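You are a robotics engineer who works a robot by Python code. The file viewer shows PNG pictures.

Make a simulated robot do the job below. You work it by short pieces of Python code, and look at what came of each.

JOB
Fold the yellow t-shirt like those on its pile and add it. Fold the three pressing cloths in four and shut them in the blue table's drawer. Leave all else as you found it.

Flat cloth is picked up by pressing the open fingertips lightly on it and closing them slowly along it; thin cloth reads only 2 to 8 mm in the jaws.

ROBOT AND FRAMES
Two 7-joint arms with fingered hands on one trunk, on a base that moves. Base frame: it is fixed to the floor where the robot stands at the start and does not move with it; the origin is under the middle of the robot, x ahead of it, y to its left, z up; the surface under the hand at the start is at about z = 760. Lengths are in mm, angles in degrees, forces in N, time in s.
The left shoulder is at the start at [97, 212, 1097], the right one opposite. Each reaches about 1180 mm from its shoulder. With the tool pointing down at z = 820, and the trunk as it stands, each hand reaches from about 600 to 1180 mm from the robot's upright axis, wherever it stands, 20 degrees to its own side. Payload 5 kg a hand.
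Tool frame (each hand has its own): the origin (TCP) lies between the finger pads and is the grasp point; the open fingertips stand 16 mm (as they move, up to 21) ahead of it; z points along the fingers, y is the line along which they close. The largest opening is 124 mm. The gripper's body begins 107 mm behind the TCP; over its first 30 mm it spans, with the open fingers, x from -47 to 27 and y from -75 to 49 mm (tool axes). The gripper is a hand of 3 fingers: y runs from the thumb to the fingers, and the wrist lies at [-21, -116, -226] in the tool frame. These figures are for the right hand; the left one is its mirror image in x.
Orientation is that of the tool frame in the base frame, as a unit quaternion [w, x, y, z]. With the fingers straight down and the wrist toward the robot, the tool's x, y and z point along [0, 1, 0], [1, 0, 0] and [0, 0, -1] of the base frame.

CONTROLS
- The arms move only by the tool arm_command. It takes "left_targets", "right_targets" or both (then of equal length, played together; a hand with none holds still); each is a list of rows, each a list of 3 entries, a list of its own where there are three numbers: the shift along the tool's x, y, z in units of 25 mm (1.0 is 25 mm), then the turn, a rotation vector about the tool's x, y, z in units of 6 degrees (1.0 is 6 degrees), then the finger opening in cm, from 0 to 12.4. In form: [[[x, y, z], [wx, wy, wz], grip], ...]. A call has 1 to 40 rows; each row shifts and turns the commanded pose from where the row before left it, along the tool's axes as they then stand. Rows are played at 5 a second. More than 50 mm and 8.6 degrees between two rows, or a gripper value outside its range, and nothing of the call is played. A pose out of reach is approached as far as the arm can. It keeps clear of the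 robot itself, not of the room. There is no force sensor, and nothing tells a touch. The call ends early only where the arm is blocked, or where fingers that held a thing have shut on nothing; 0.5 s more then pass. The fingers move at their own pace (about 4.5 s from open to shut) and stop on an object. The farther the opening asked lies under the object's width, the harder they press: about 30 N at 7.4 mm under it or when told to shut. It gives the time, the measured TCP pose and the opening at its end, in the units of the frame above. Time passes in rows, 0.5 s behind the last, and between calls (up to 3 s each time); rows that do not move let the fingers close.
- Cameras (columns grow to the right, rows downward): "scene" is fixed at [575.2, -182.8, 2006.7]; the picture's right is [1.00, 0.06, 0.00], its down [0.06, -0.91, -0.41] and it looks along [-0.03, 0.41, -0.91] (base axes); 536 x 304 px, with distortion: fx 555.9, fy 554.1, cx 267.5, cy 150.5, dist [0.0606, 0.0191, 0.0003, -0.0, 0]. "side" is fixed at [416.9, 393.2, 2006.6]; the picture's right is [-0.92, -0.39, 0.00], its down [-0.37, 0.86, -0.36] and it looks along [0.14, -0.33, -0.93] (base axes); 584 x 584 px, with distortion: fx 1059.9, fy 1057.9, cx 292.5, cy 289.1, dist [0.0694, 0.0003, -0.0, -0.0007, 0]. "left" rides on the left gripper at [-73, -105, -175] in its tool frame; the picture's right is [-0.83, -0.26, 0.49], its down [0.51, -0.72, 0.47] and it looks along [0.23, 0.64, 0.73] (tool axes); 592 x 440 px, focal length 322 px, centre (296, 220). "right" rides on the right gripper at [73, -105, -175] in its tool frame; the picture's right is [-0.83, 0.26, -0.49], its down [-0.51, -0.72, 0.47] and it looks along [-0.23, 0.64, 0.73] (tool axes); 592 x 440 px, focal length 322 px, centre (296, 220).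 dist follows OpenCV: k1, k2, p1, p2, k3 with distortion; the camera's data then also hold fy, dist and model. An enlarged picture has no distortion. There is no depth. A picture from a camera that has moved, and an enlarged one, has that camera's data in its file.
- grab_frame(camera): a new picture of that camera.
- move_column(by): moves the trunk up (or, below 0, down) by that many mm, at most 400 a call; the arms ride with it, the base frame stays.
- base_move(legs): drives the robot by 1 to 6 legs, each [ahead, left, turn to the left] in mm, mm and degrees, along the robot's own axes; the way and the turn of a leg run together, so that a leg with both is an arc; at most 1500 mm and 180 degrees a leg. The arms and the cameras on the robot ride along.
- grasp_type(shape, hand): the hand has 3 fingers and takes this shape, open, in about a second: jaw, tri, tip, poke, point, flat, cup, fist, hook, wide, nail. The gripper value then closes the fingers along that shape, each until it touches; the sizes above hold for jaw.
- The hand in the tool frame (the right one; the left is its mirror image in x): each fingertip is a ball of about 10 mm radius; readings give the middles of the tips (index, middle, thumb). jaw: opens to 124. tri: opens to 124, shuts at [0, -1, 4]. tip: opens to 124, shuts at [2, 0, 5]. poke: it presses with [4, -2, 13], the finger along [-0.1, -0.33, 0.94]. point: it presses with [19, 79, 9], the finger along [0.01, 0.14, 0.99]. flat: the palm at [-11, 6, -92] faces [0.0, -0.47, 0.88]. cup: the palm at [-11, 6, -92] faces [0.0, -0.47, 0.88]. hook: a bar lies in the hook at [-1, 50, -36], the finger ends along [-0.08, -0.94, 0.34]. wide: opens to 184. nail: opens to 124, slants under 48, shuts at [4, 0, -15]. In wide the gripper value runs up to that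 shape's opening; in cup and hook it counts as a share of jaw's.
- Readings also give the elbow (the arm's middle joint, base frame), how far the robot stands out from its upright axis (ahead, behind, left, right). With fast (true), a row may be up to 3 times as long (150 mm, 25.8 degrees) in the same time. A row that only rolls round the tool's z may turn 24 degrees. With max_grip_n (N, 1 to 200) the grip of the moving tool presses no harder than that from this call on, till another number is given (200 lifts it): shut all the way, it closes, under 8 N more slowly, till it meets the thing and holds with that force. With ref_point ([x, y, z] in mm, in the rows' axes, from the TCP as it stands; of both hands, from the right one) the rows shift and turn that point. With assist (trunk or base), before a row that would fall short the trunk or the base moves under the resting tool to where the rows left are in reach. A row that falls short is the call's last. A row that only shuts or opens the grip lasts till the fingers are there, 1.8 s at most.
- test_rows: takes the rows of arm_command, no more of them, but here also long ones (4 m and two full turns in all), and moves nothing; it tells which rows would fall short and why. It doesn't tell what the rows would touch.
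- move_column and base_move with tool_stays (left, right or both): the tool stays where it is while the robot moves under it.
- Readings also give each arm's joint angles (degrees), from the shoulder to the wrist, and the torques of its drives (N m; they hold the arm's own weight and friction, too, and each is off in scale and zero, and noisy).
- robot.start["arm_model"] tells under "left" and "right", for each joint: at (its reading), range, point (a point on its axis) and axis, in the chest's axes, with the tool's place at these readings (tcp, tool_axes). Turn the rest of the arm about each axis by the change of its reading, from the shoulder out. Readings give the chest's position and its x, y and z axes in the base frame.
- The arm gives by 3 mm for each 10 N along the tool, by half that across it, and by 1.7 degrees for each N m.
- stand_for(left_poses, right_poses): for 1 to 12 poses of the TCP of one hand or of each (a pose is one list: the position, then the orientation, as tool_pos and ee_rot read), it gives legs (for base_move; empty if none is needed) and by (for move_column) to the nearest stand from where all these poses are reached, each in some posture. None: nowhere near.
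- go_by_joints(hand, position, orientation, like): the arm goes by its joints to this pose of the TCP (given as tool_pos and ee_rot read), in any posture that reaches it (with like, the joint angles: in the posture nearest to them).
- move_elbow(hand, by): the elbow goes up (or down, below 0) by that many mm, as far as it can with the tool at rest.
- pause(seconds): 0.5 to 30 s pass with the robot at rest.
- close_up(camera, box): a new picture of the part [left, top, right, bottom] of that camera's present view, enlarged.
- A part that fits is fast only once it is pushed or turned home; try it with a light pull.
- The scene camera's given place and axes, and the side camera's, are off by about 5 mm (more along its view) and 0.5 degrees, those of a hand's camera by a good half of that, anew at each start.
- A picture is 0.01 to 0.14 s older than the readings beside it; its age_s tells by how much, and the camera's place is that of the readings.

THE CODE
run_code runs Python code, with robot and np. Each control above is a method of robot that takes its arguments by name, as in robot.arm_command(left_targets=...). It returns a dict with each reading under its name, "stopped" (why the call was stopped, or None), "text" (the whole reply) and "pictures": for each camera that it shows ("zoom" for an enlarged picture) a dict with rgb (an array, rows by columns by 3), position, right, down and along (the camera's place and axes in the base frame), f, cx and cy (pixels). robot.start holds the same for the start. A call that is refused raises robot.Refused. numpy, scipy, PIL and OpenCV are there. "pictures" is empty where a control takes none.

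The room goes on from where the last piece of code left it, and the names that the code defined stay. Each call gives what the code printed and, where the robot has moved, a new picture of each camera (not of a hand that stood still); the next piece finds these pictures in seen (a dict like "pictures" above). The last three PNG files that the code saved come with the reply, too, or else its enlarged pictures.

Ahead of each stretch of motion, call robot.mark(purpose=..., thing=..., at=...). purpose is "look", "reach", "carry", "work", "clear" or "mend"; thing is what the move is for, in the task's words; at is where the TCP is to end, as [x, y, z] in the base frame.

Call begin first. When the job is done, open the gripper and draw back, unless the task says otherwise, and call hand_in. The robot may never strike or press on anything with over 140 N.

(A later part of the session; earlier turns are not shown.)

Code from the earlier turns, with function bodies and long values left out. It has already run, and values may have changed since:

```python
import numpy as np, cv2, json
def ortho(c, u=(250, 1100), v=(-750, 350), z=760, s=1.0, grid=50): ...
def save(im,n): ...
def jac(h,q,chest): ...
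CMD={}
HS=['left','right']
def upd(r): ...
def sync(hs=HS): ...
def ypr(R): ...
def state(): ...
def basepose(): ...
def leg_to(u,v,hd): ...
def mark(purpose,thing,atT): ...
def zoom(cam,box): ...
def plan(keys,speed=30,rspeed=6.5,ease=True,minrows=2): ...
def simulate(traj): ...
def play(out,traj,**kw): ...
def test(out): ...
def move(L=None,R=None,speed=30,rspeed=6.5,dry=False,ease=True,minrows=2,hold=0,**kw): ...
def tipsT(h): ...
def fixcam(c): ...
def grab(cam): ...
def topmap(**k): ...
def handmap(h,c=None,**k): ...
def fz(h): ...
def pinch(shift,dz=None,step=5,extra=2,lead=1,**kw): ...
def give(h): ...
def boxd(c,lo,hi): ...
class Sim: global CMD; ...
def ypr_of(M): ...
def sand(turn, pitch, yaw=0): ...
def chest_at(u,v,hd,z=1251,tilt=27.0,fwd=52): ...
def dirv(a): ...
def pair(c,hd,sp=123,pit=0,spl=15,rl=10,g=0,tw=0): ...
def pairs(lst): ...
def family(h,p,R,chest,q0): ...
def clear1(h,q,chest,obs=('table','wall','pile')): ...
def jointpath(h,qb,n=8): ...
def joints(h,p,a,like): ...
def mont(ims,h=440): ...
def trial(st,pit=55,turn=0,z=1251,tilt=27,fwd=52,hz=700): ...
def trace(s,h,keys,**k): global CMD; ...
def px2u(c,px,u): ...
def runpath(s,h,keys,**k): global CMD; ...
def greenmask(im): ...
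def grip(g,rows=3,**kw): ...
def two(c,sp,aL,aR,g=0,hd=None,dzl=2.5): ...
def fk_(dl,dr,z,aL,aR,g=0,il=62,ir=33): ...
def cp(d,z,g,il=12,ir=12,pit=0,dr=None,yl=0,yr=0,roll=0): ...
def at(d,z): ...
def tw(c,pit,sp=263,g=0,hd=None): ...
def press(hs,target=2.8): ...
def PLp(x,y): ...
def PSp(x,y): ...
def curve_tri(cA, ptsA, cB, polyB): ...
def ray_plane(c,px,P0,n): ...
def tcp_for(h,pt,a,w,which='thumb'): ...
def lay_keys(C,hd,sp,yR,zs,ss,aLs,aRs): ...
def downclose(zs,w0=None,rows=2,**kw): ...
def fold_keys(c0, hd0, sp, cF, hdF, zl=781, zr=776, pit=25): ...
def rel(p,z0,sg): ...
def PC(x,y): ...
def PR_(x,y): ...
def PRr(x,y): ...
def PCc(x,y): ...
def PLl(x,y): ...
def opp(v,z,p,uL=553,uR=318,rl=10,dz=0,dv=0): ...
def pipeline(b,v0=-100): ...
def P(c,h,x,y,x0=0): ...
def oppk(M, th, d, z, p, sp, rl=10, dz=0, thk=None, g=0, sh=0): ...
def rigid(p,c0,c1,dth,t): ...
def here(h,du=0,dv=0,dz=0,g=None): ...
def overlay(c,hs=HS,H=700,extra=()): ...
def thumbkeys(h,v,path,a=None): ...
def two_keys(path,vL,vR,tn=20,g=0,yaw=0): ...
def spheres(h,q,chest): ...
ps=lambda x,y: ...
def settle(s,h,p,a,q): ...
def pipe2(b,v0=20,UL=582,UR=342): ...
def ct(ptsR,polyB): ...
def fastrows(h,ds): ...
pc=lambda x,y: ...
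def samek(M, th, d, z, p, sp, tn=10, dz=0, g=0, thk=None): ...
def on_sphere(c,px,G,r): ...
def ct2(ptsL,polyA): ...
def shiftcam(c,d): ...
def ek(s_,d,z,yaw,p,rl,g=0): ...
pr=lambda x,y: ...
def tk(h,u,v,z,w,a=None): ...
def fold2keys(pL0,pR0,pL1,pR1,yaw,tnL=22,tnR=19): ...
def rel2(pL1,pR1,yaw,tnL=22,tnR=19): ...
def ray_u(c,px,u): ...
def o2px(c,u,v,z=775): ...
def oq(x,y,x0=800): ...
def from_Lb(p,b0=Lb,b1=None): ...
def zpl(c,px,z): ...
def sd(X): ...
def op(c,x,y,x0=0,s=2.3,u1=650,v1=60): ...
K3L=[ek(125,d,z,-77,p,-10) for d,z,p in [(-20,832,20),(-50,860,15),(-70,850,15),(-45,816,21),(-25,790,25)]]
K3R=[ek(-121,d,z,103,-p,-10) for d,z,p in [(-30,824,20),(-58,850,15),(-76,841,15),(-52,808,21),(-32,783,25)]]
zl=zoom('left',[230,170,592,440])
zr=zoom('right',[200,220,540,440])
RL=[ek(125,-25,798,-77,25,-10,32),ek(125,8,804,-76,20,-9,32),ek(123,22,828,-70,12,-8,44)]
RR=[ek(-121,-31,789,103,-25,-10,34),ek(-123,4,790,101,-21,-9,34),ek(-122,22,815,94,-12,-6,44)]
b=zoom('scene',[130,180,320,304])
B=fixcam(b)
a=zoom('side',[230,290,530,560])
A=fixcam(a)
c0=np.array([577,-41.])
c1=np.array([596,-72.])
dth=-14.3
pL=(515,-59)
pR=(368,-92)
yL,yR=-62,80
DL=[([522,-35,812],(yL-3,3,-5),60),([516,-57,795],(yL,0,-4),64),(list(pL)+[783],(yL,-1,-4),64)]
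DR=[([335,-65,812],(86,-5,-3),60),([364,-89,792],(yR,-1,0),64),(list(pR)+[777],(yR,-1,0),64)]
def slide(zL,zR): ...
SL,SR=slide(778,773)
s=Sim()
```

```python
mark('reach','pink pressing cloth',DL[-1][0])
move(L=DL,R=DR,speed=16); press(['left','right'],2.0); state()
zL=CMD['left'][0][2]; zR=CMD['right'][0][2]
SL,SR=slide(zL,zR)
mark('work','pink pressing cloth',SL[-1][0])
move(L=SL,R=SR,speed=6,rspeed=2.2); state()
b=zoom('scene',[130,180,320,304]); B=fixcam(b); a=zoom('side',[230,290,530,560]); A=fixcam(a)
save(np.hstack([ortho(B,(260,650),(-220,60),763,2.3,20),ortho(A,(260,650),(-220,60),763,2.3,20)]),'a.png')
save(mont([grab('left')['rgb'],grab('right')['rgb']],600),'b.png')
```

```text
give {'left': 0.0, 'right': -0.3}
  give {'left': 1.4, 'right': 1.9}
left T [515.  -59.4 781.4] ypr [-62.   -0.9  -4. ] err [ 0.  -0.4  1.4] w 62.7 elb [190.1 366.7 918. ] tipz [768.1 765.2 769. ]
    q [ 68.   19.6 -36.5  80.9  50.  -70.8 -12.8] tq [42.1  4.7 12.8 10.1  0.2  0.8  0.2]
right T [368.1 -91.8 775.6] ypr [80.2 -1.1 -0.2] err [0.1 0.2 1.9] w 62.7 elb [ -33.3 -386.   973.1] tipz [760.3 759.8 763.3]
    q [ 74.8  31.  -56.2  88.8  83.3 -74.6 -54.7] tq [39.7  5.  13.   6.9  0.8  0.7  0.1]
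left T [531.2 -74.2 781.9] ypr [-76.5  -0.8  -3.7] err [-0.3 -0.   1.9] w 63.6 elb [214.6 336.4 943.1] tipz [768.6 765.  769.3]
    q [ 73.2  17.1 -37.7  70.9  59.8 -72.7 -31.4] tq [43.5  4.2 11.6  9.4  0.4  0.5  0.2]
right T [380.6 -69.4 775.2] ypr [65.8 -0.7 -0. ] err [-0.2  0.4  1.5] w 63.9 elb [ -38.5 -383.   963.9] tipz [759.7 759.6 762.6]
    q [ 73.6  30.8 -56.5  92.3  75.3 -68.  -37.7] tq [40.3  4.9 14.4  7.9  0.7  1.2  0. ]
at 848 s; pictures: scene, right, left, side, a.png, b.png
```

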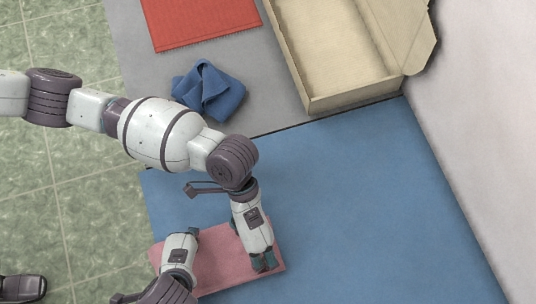

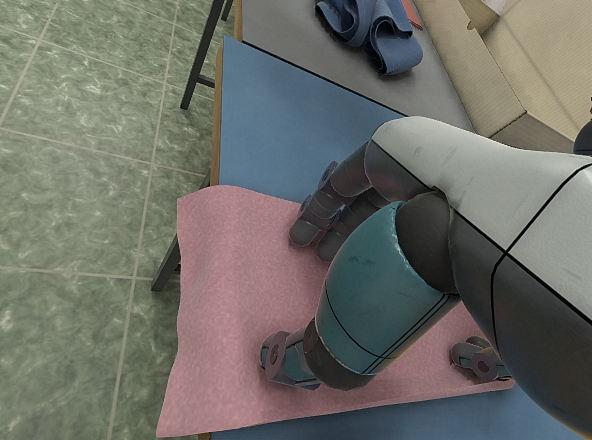

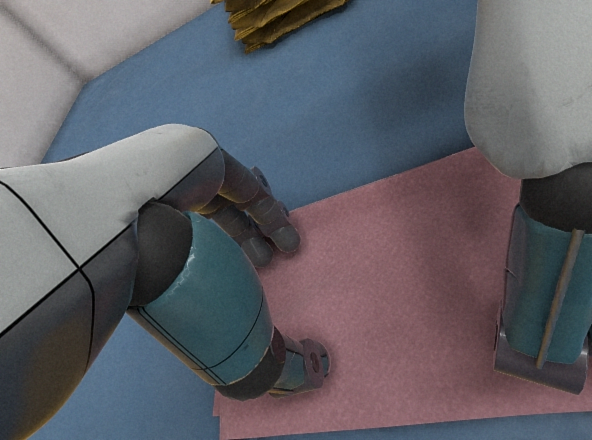

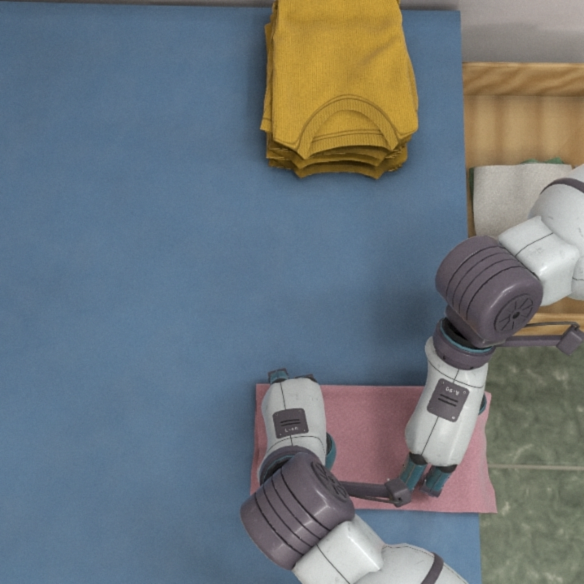

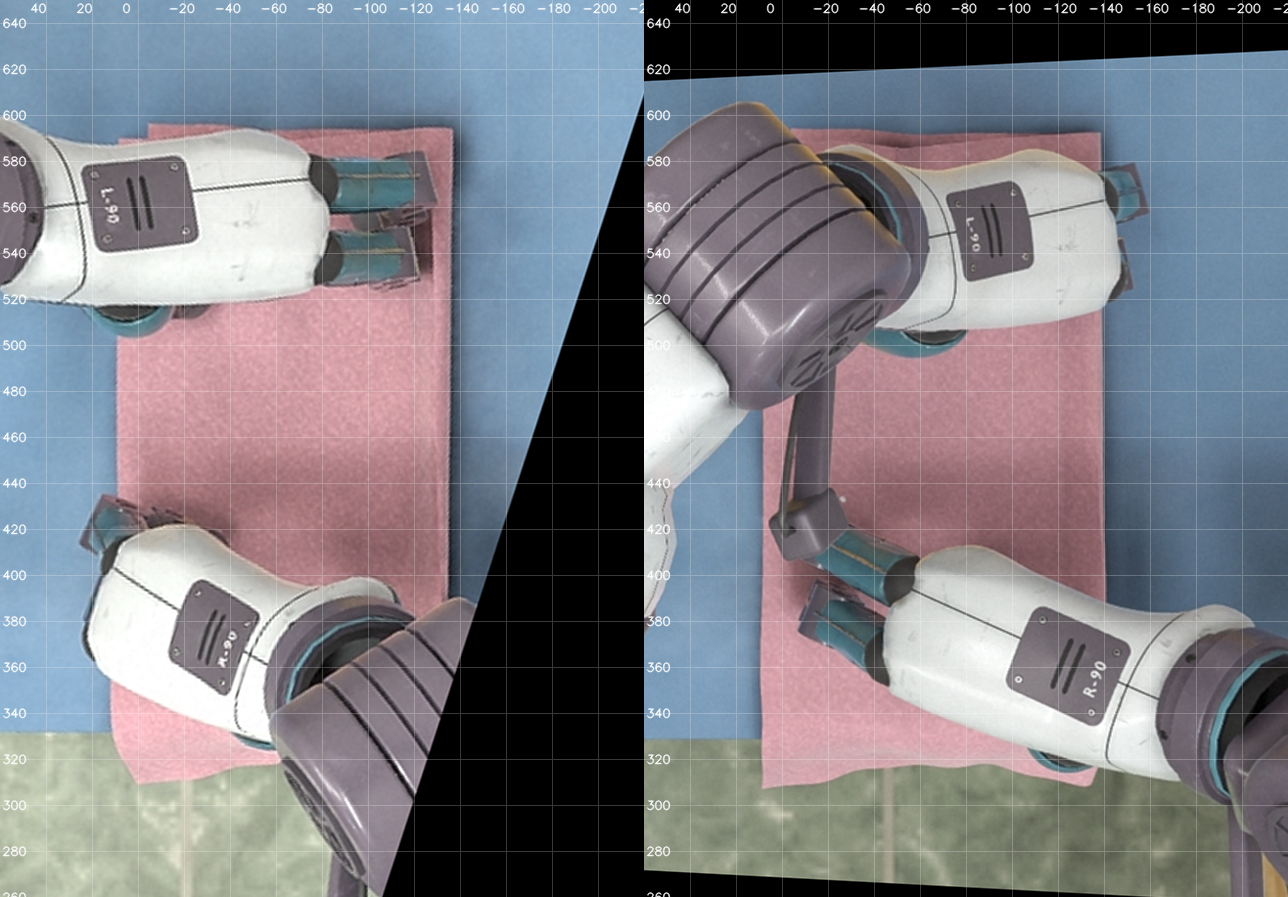

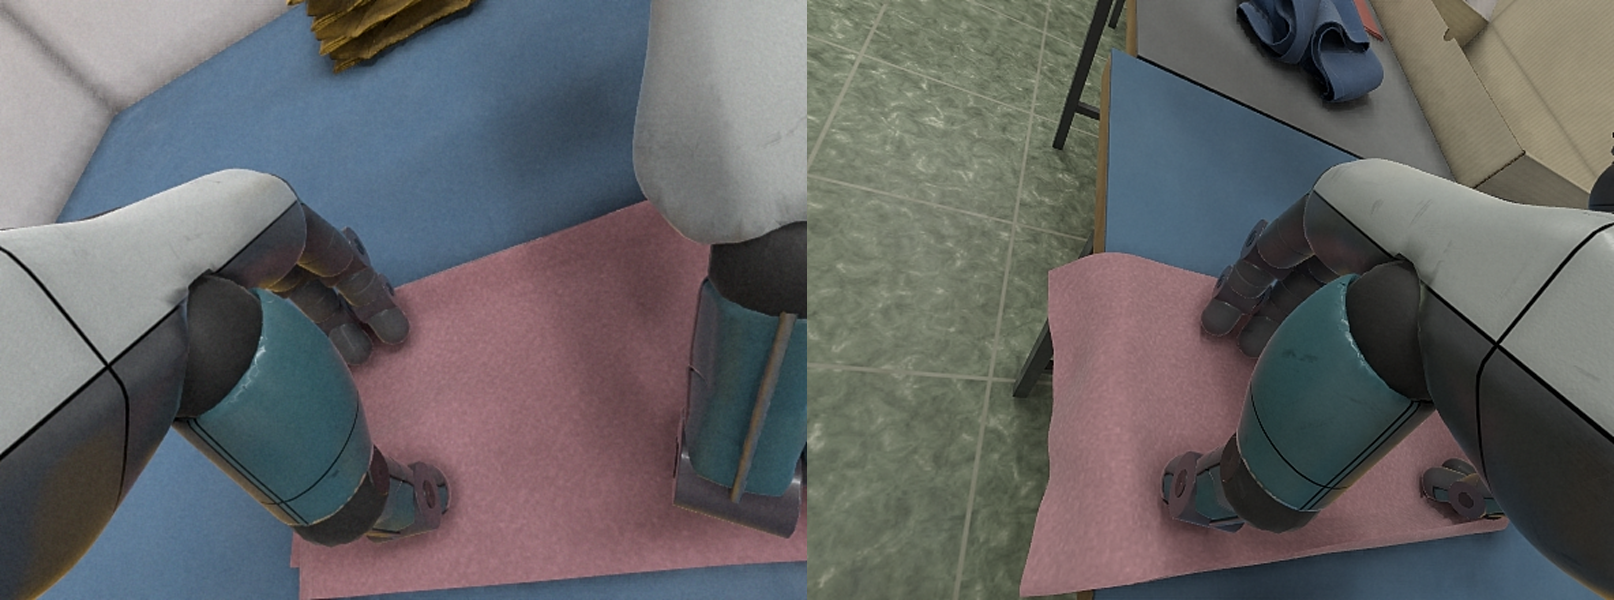

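```python
VT={'left':-31,'right':-121}
KL=[([520,-62,820],(-66,6,-4),64),([375,25,850],sand(12,28,-20),68),([285,-5,815],sand(20,44,-5),72),tk('left',262,VT['left'],730,72),tk('left',296,VT['left'],716,72)]
KR=[([368,-78,812],(56,4,0),64),([285,-125,835],sand(-10,28,20),68),([262,-128,800],sand(-15,42,5),68),tk('right',262,VT['right'],728,68),tk('right',296,VT['right'],717,68)]
s=Sim(); s.move(L=KL,R=KR,name='round',speed=[16,30,26,20,12])
path=[(323,717),(325,725),(320,731),(318,741)]
s.move(L=[tk('left',u,VT['left'],z,72) for u,z in path],R=[tk('right',u,VT['right'],z,68) for u,z in path],name='scoop')
```

```text
round 22 rows | l-table:51(hand,21), r-table:48(hand,21), r-dfront:23(wrist,21), r-dleft:33(wrist,21), L-R:32(cam/cam,21)
     left err 0.3 lim (np.float64(9.0), 2) q [  8. -13. -12. 113. -46. -10.  45.] elb [-308.  252.  792.]
     right err 0.1 lim (np.float64(20.0), 4) q [ 24.  30. -25. 110.  26.  -8.  11.] elb [-341. -297.  819.]
scoop 4 rows | l-table:28(mcp,1), r-table:30(mcp,1), r-dfront:23(wrist,0), r-dleft:34(wrist,0), L-R:32(cam/cam,0)
     left err 0.3 lim (np.float64(11.0), 2) q [ 11. -10. -13. 114. -43. -15.  44.] elb [-276.  269.  781.]
     right err 0.3 lim (np.float64(34.0), 4) q [ 27.  29. -25. 110.  26. -12.  12.] elb [-319. -297.  817.]
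at 848 s; pictures: none, as the robot has not moved
```

```python
mark('reach','pink pressing cloth',KL[-1][0])
move(L=KL,R=KR,speed=[16,30,26,20,12]); state()
for h in HS: print(h,np.round(tipsT(h)))
zl=zoom('left',[220,160,540,420]); zr=zoom('right',[52,160,372,420]); save(mont([zl['rgb'],zr['rgb']],620),'a.png')
```

```text
left T [325.4 -29.4 753.4] ypr [-16.8  50.2 -14.4] err [1.  0.3 0. ] w 70.2 elb [-209.8  392.3  770.3] tipz [776.5 769.5 705.9]
    q [ 15.1   7.8 -27.8 112.9 -67.7 -30.7  81.9] tq [10.7  0.7  2.2 13.1 -0.7  0.9  0.3]
right T [ 324.7 -121.5  746.3] ypr [12.4 47.1 11.7] err [0.5 0.6 0.3] w 66.9 elb [-340.4 -294.   817.9] tipz [766.9 761.3 702.6]
    q [ 23.6  29.5 -24.2 109.8  27.8  -8.9   9.1] tq [17.  10.9  7.7 14.8  0.3  2.3  0.2]
left [[355. -39. 787.]
 [364. -17. 779.]
 [296. -31. 716.]]
right [[ 358. -113.  777.]
 [ 362. -135.  771.]
 [ 296. -122.  713.]]
at 853 s; pictures: scene, right, left, side, a.png
```

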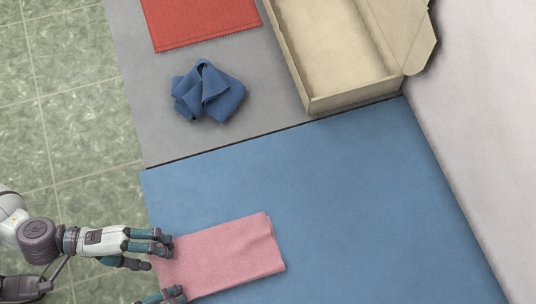

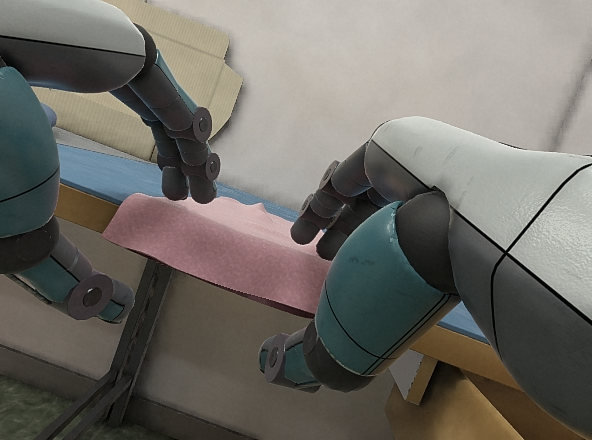

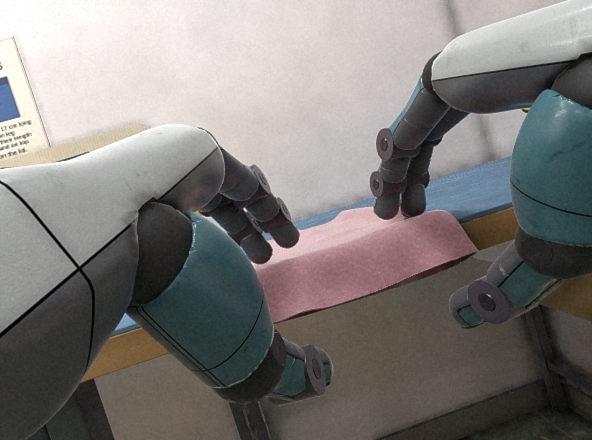

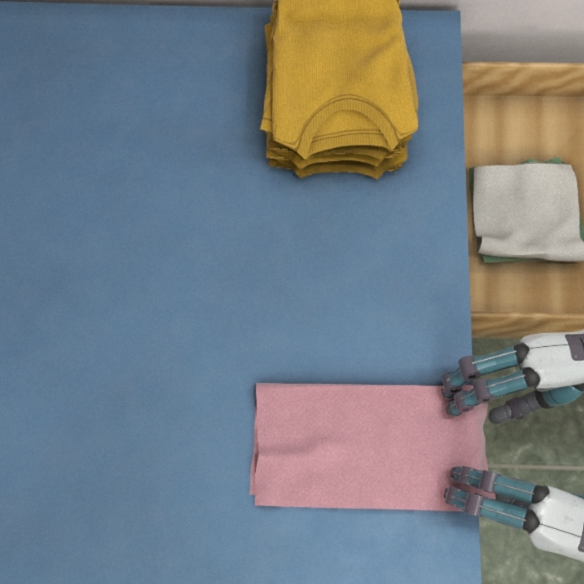

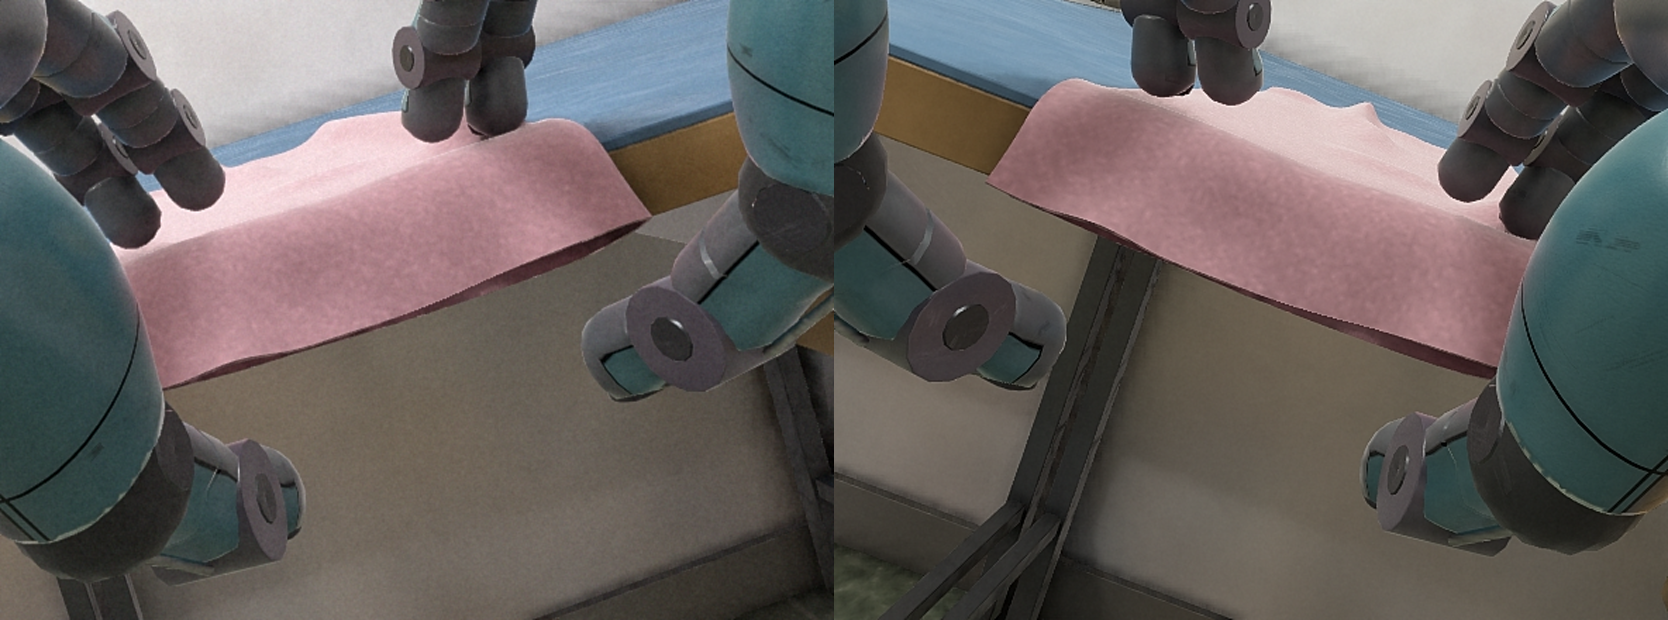

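```python
path=[(323,717),(325,725),(320,731),(318,741)]
KL=[tk('left',u,VT['left'],z,72) for u,z in path]; KR=[tk('right',u,VT['right'],z,68) for u,z in path]
path=[(313,752,54),(312,763,40),(319,768,28)]
KL+=[tk('left',u+1,VT['left'],z,w) for u,z,w in path]; KR+=[tk('right',u-1,VT['right'],z,w) for u,z,w in path]
mark('reach','pink pressing cloth',KL[-1][0])
move(L=KL,R=KR,speed=[12,5,4,5,5,5,4]); state()
for h in HS: print(h,np.round(tipsT(h)))
zl=zoom('left',[220,160,540,420]); zr=zoom('right',[52,160,372,420]); save(mont([zl['rgb'],zr['rgb']],620),'a.png')
```

```text
left T [333.7 -29.5 788.7] ypr [-16.8  50.  -14.4] err [ 0.   0.2 -0.3] w 31.5 elb [-163.1  420.8  771.9] tipz [795.8 790.  760. ]
    q [ 19.5  13.1 -32.3 116.5 -60.6 -38.3  78.9] tq [12.2  1.4  5.  13.2 -1.1  0.9  0.3]
right T [ 332.5 -121.2  783. ] ypr [12.4 47.1 11.7] err [0.3 0.8 0.4] w 31.8 elb [-331.8 -293.   816.1] tipz [788.7 783.7 750.5]
    q [ 24.7  28.9 -22.5 113.1  27.6 -13.9  10. ] tq [17.6  9.3  7.3 14.2  0.4  2.5  0.1]
left [[349. -40. 806.]
 [358. -17. 800.]
 [319. -31. 770.]]
right [[ 350. -111.  799.]
 [ 357. -136.  794.]
 [ 316. -120.  760.]]
at 857 s; pictures: scene, right, left, side, a.png
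```

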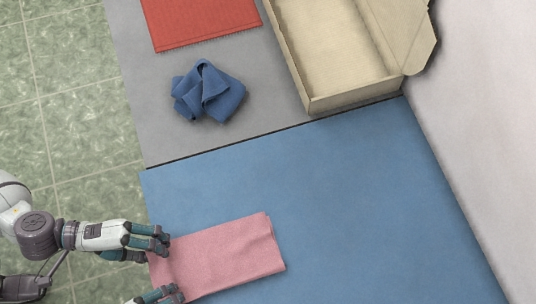

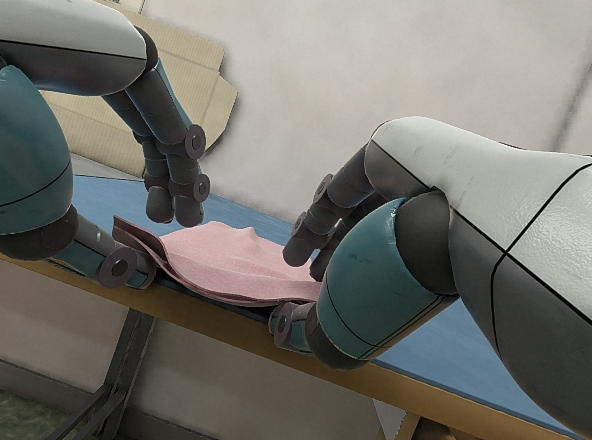

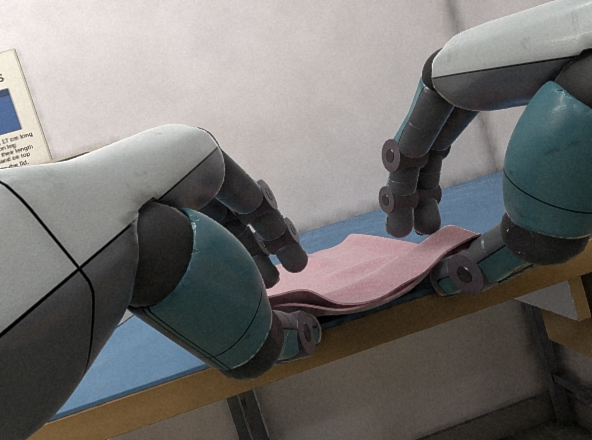

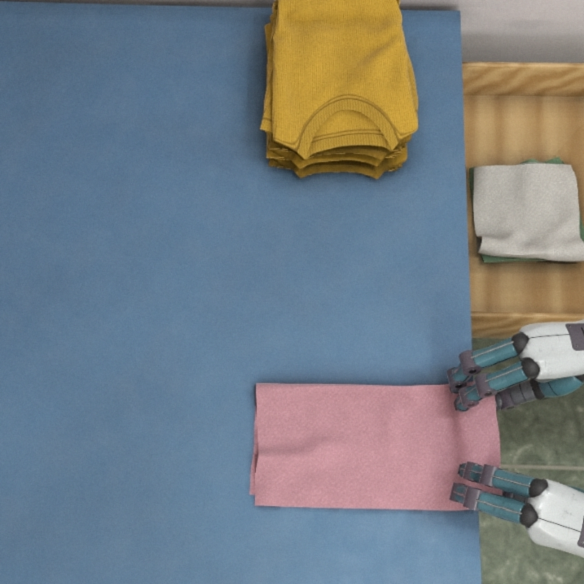

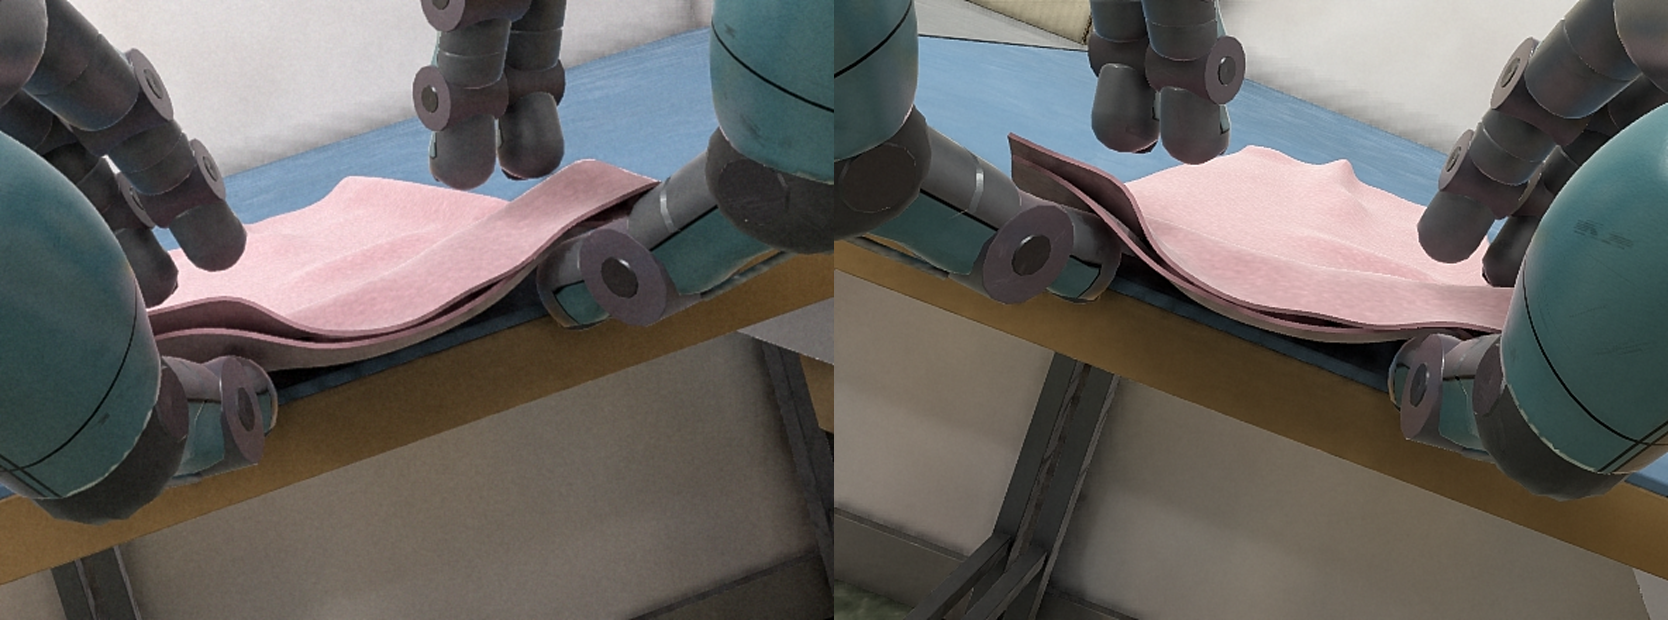

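```python
move(L=[tk('left',320,VT['left'],770,0)],R=[tk('right',318,VT['right'],770,0)],speed=3.5,hold=2,max_grip_n=15); state()
zl=zoom('left',[220,200,480,400]); zr=zoom('right',[60,180,372,400]); save(mont([zl['rgb'],zr['rgb']],560),'a.png')
a=zoom('side',[230,320,530,560]); A=fixcam(a); save(ortho(A,(270,650),(-200,80),770,2.5,20),'b.png')
```

```text
left T [324.2 -29.4 780.4] ypr [-16.8  50.1 -14.4] err [-0.1  0.3 -0.2] w 0.0 elb [-173.9  420.1  772.1] tipz [775.8 768.3 759.1]
    q [ 18.2  12.6 -32.3 116.2 -63.  -37.5  80.4] tq [11.3  1.8  3.3 13.  -0.7  0.6  0.1]
right T [ 323.1 -121.1  774.9] ypr [12.4 47.1 11.7] err [0.6 1.  0.4] w 0.0 elb [-341.6 -293.4  818. ] tipz [767.5 760.3 752.6]
    q [ 23.4  29.4 -22.5 113.2  27.5 -12.6   9.8] tq [17.7 10.2  7.2 14.9  0.3  2.3  0.1]
at 859 s; pictures: scene, right, left, side, a.png, b.png
```

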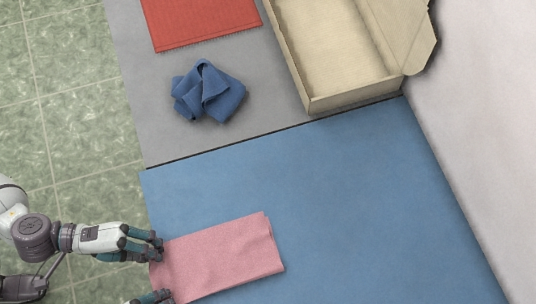

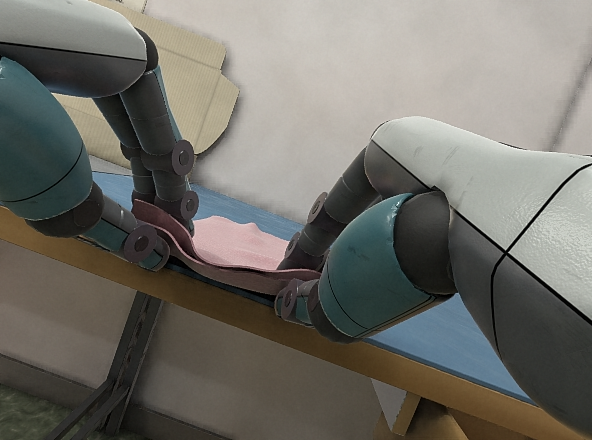

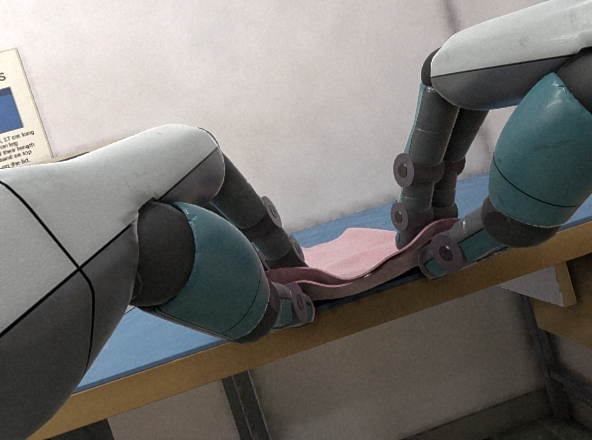

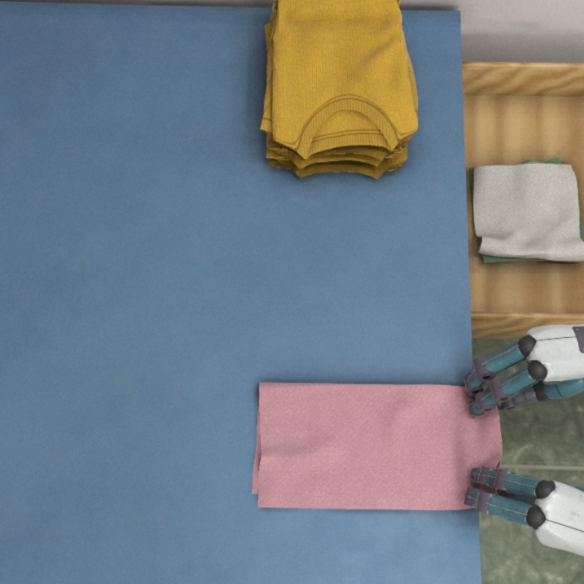

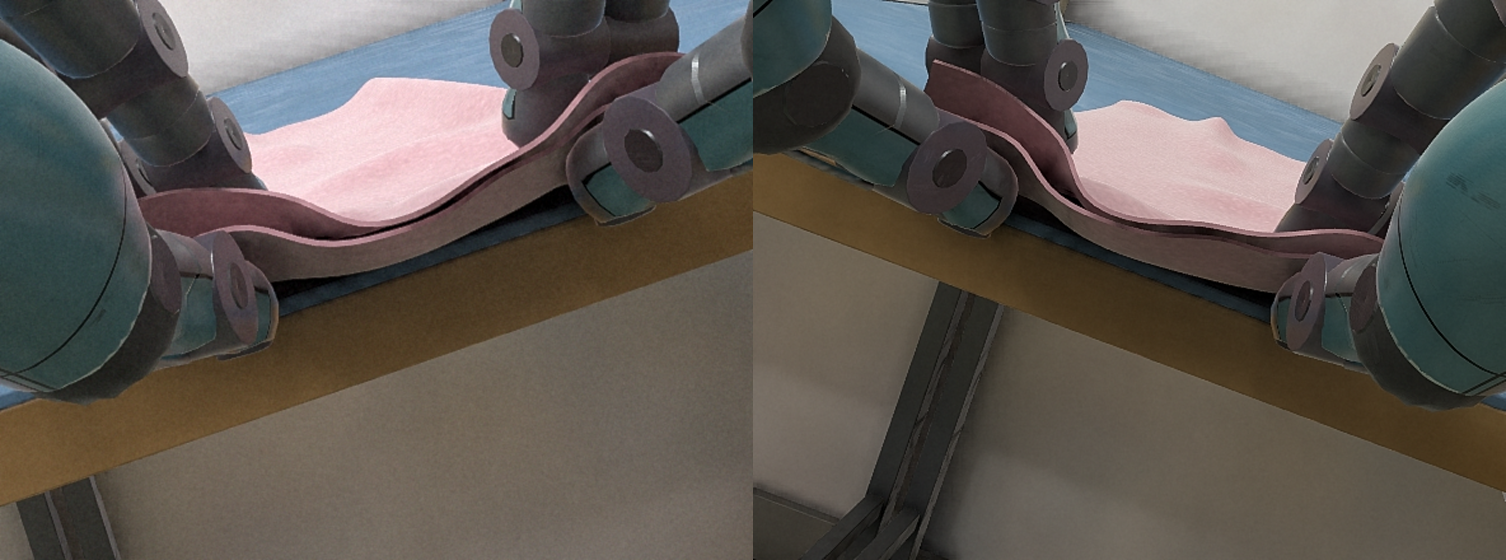

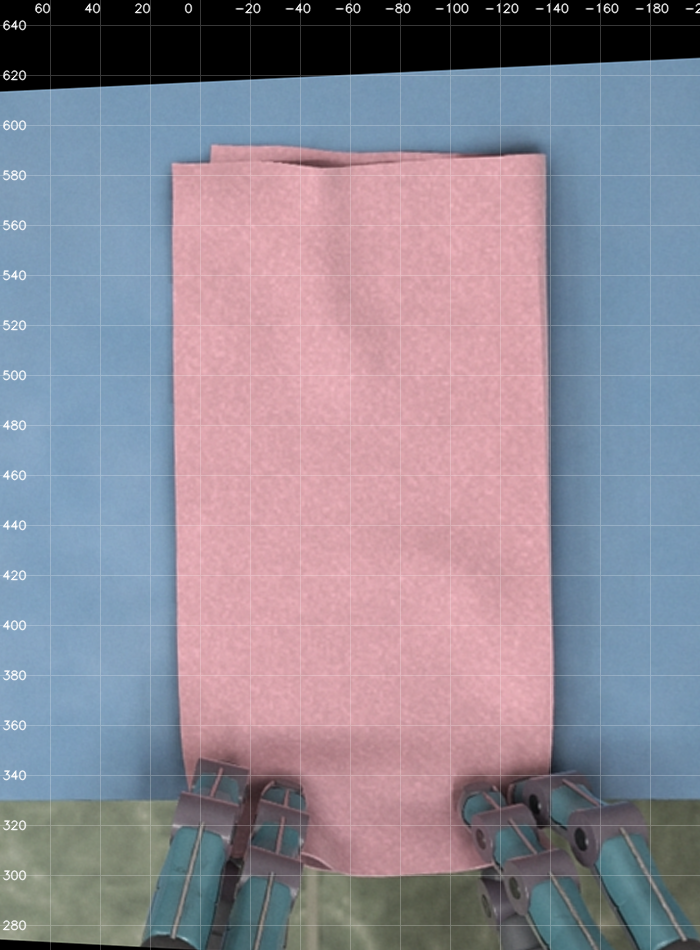

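```python
pL1=np.array([560,-28.]); pR1=np.array([559,-120.])
KL,KR=fold2keys((324,-29.5),(323,-121),pL1,pR1,0)
s=Sim(); s.move(L=KL,R=KR,name='fold2',speed=22)
mark('work','pink pressing cloth',KL[-1][0])
move(L=KL,R=KR,speed=22); state()
zl=zoom('left',[220,180,540,440]); zr=zoom('right',[52,180,372,440]); save(mont([zl['rgb'],zr['rgb']],520),'a.png')
a=zoom('side',[220,350,440,570]); A=fixcam(a); b=zoom('scene',[180,180,330,304]); B=fixcam(b)
save(np.hstack([ortho(A,(400,640),(-190,50),765,3,20),ortho(B,(400,640),(-190,50),765,3,20)]),'b.png')
```

```text
fold2 17 rows | l-table:56(mcp,0), r-table:57(hand,16), L-R:33(cam/cam,0)
     left err 0.2 lim (np.float64(20.0), 4) q [ 68.   7. -14.  71.  26. -94.  43.] elb [180. 272. 909.]
     right err 0.3 lim (np.float64(27.0), 2) q [ 86.   4. -36.  42.  47. -85.  13.] elb [ 119. -217. 1022.]
left T [559.6 -27.6 794.6] ypr [ 11.2 -31.9 -18.7] err [-0.4  0.4 -0.4] w 0.0 elb [201.3 313.9 926.9] tipz [777.6 769.3 785.9]
    q [ 70.8  13.1 -24.6  70.5  36.1 -90.   49. ] tq [47.4  4.5 10.  11.6  0.1  1.   0.1]
right T [ 559.7 -119.6  789.7] ypr [ -9.7 -31.3  16.8] err [0.7 0.4 0.7] w 0.0 elb [ 119.5 -216.4 1022.1] tipz [774.2 768.9 781.4]
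    q [ 86.    4.2 -35.6  42.3  47.2 -85.2  13.2] tq [54.9 -1.1  6.3 12.4  0.6  0.8  0.1]
at 863 s; pictures: scene, right, left, side, a.png, b.png
```

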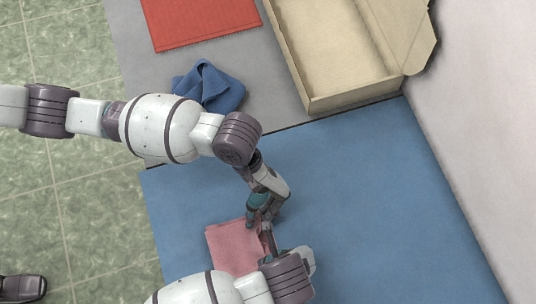

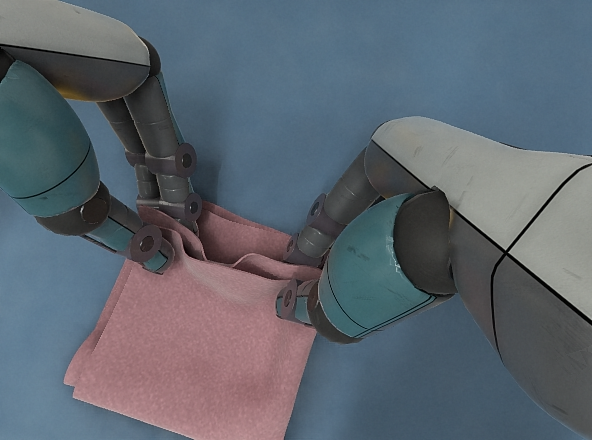

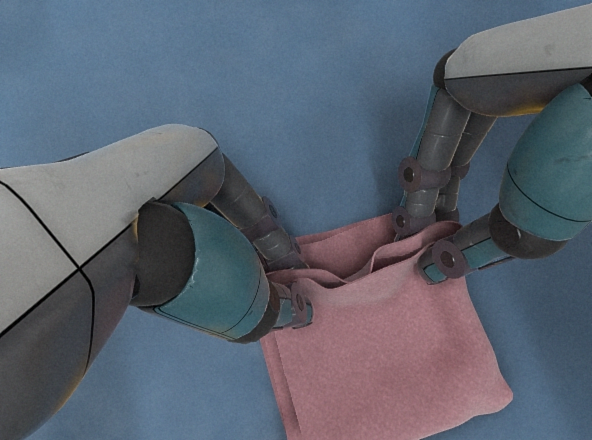

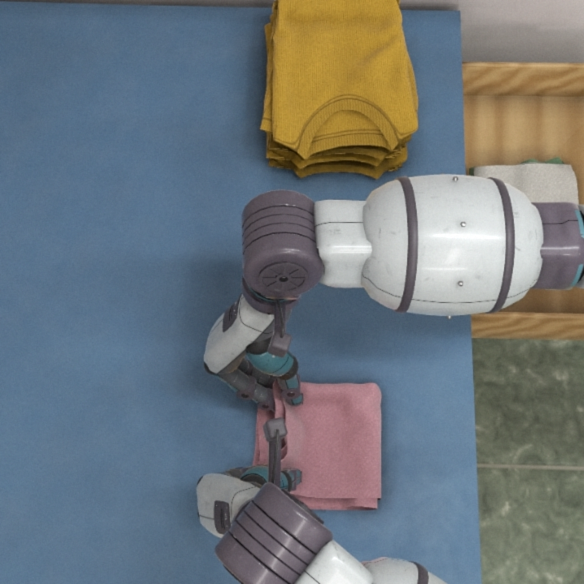

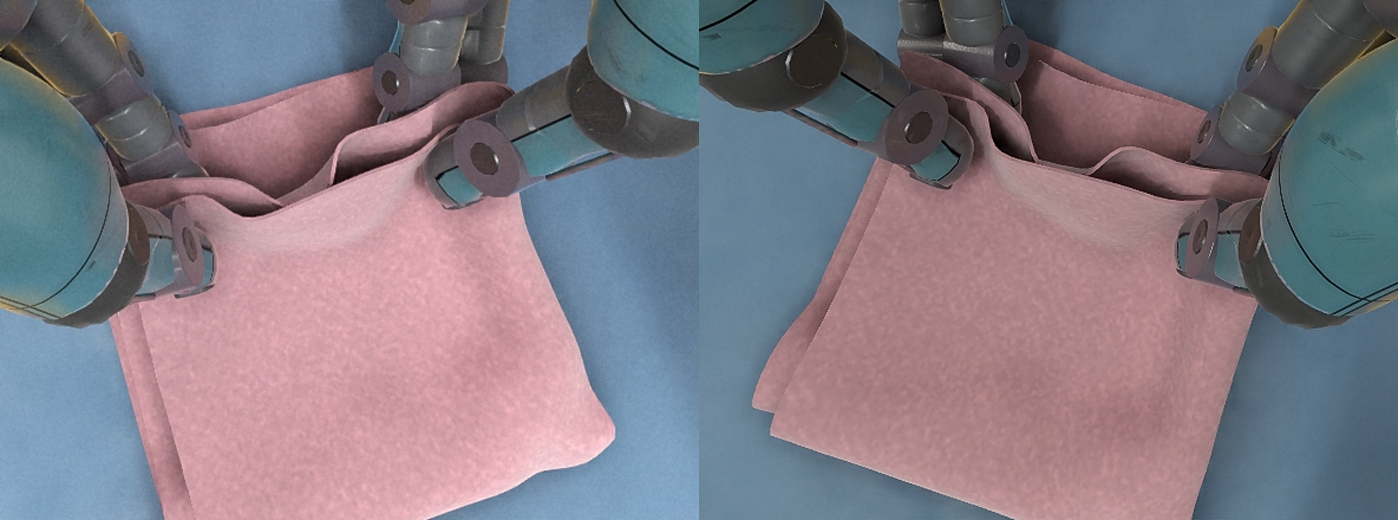

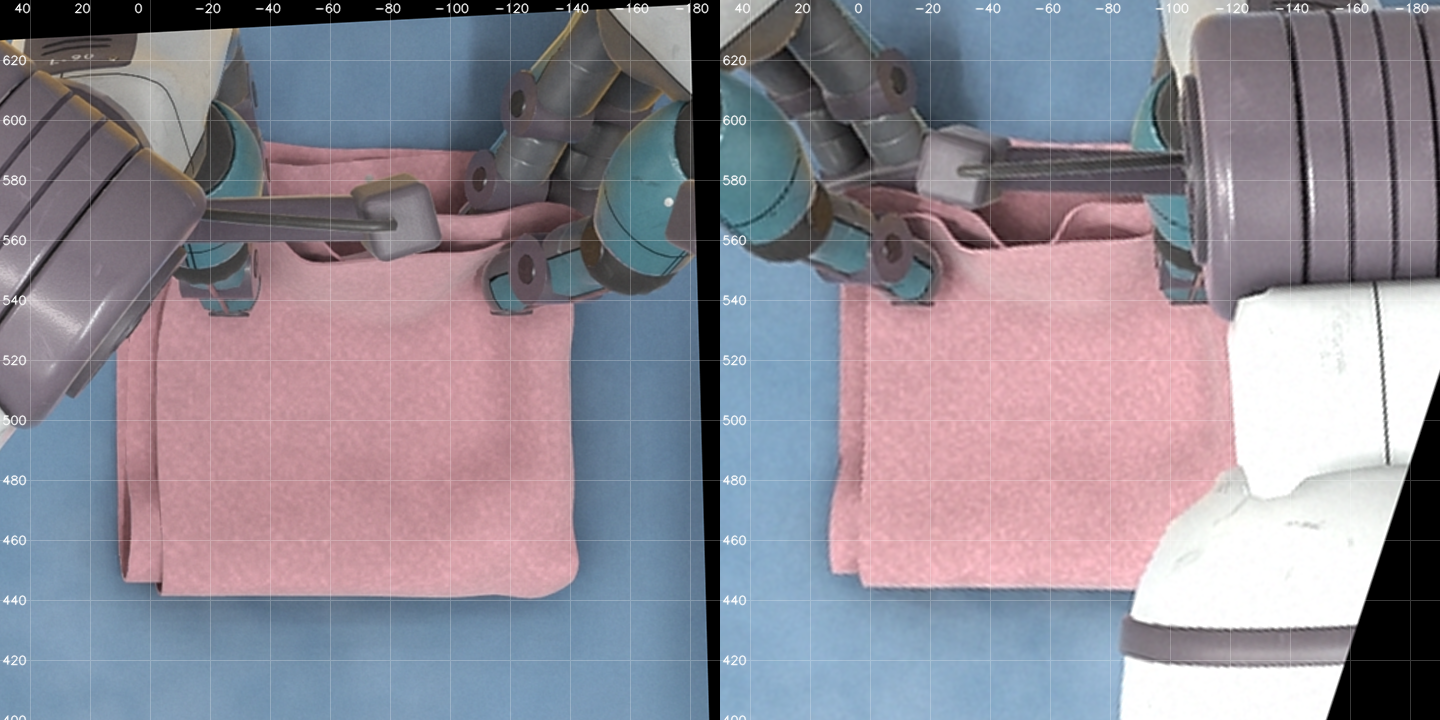

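```python
R1L,R1R=rel2(pL1,pR1,0)
mark('clear','pink pressing cloth',R1L[-1][0])
move(L=R1L,R=R1R,speed=[1.5,11]); state()
a=zoom('side',[220,350,440,570]); A=fixcam(a); zl=zoom('left',[220,200,520,440]); zr=zoom('right',[72,200,372,440]); save(mont([ortho(A,(410,630),(-180,40),766,3,20),zl['rgb'],zr['rgb']],500),'a.png')
```

```text
left T [595.4 -27.6 806.8] ypr [  7.3 -19.4 -20.6] err [ 0.4  0.4 -0.2] w 30.3 elb [198.  324.6 923. ] tipz [787.2 780.1 801.1]
    q [ 70.   14.3 -25.7  73.9  30.4 -81.7  48.4] tq [46.   4.8 11.3 10.9 -0.   1.1  0.2]
right T [ 594.  -119.7  801.2] ypr [ -6.1 -19.2  18. ] err [0.  0.3 0.2] w 29.1 elb [ 106.3 -225.2 1005.9] tipz [781.7 773.8 795.9]
    q [ 83.7   5.6 -34.5  48.4  45.4 -76.7  12.3] tq [53.2 -1.8  6.3 13.5  0.8  1.   0.2]
at 866 s; pictures: scene, right, left, side, a.png
```

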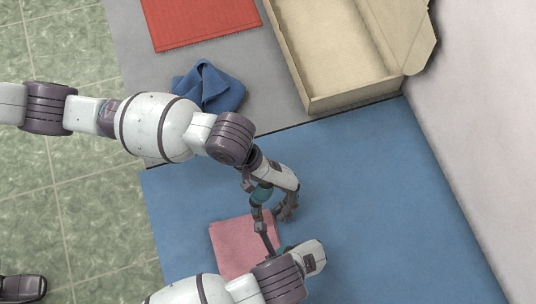

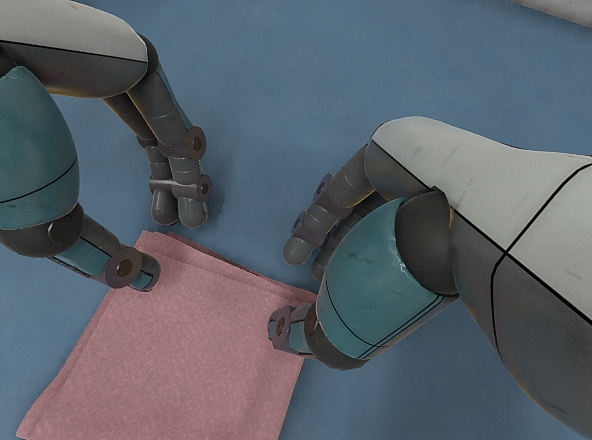

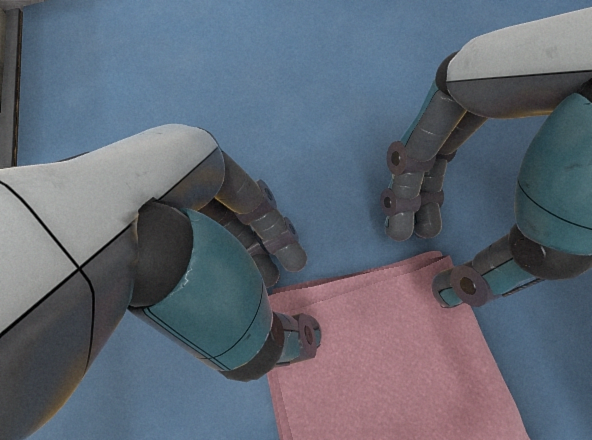

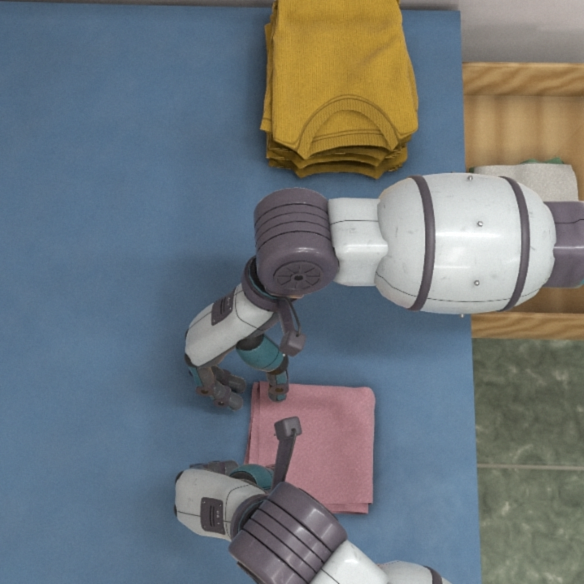

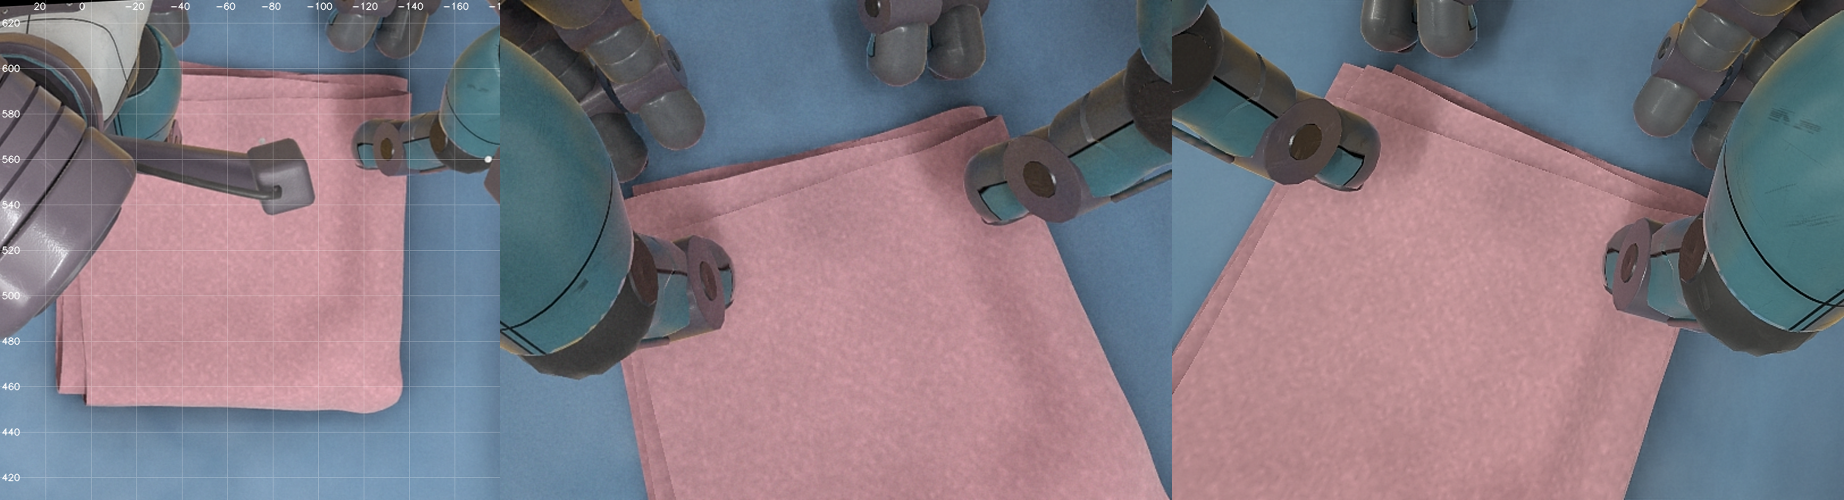

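```python
mark('reach','pink pressing cloth',[532,-69,783])
L=[([585,-32,845],sand(12,-8,-12),40),([538,-62,820],(-40,0,-3),60),([532,-69,784],(-45,0,-3),60)]
R=[([560,-155,860],sand(-18,-5),40),([420,-180,865],sand(-15,20),50),([330,-168,845],sand(-12,35),56)]
s=Sim(); s.move(L,R,'on')
move(L,R); press(['left'],2.2); state()
mark('work','pink pressing cloth',[379,-66,780])
p0,a0,g0=here('left')
L=[(list(np.array(p0)+[-76,2,0]),(a0[0]+0.7,a0[1],a0[2]),g0),(list(np.array(p0)+[-152,4,0]),(a0[0]+1.5,a0[1],a0[2]),g0)]
R=[([285,-130,805],sand(-8,45),56),([262,-66,762],sand(-4,50),56)]
move(L,R,speed=18); state()
save(mont([zoom('right',[150,170,400,390])['rgb'],topmap(u=(230,500),v=(-200,70),z=770,s=2.4)],640),'b.png')
```

```text
on 13 rows | l-table:51(mcp,12), L-R:39(cam/cam,0)
     left err 0.3 lim (np.float64(32.0), 6) q [ 69.  20. -40.  83.  38. -68.   9.] elb [192. 366. 919.]
     right err 0.0 lim (np.float64(22.0), 4) q [ 29.  32. -18. 122.  26. -38.  18.] elb [-305. -325.  831.]
  give {'left': -0.7}
  give {'left': 2.2}
left T [532.5 -68.8 782.3] ypr [-45.1   0.3  -2.9] err [0.5 0.2 2.2] w 57.3 elb [191.2 367.3 918. ] tipz [768.3 767.5 767.5]
    q [ 68.4  20.  -40.1  83.3  37.7 -67.6   8.7] tq [39.8  3.8 12.   8.7  0.1  0.6  0.3]
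right T [ 329.8 -167.4  845.9] ypr [ 7.1 35.9  9.7] err [-0.2  0.6  0.9] w 53.7 elb [-305.2 -326.4  833.1] tipz [854.1 850.6 810.5]
    q [ 29.4  31.9 -17.9 121.5  25.4 -37.2  17.9] tq [20.4 11.7  8.5 13.2  0.1  2.2  0.2]
left T [380.2 -64.9 781.4] ypr [-43.8   0.3  -3. ] err [0.2 0.1 1.3] w 60.3 elb [127.6 415.1 869.1] tipz [767.  765.9 767. ]
    q [ 57.2  23.6 -42.1 106.9  28.2 -75.7  22.6] tq [32.3  4.2 11.7  8.9 -0.1  0.7  0.2]
right T [262.1 -64.7 762.4] ypr [ 2.7 49.9  2.5] err [0.1 1.3 0.4] w 53.7 elb [-424.2 -127.4  787. ] tipz [777.2 776.8 720.4]
    q [  8.   11.8 -17.2 120.3   0.1 -11.8   7.5] tq [ 7.7  1.4  0.6 16.4  0.2  2.3  0.2]
at 873 s; pictures: scene, right, left, side, b.png
```

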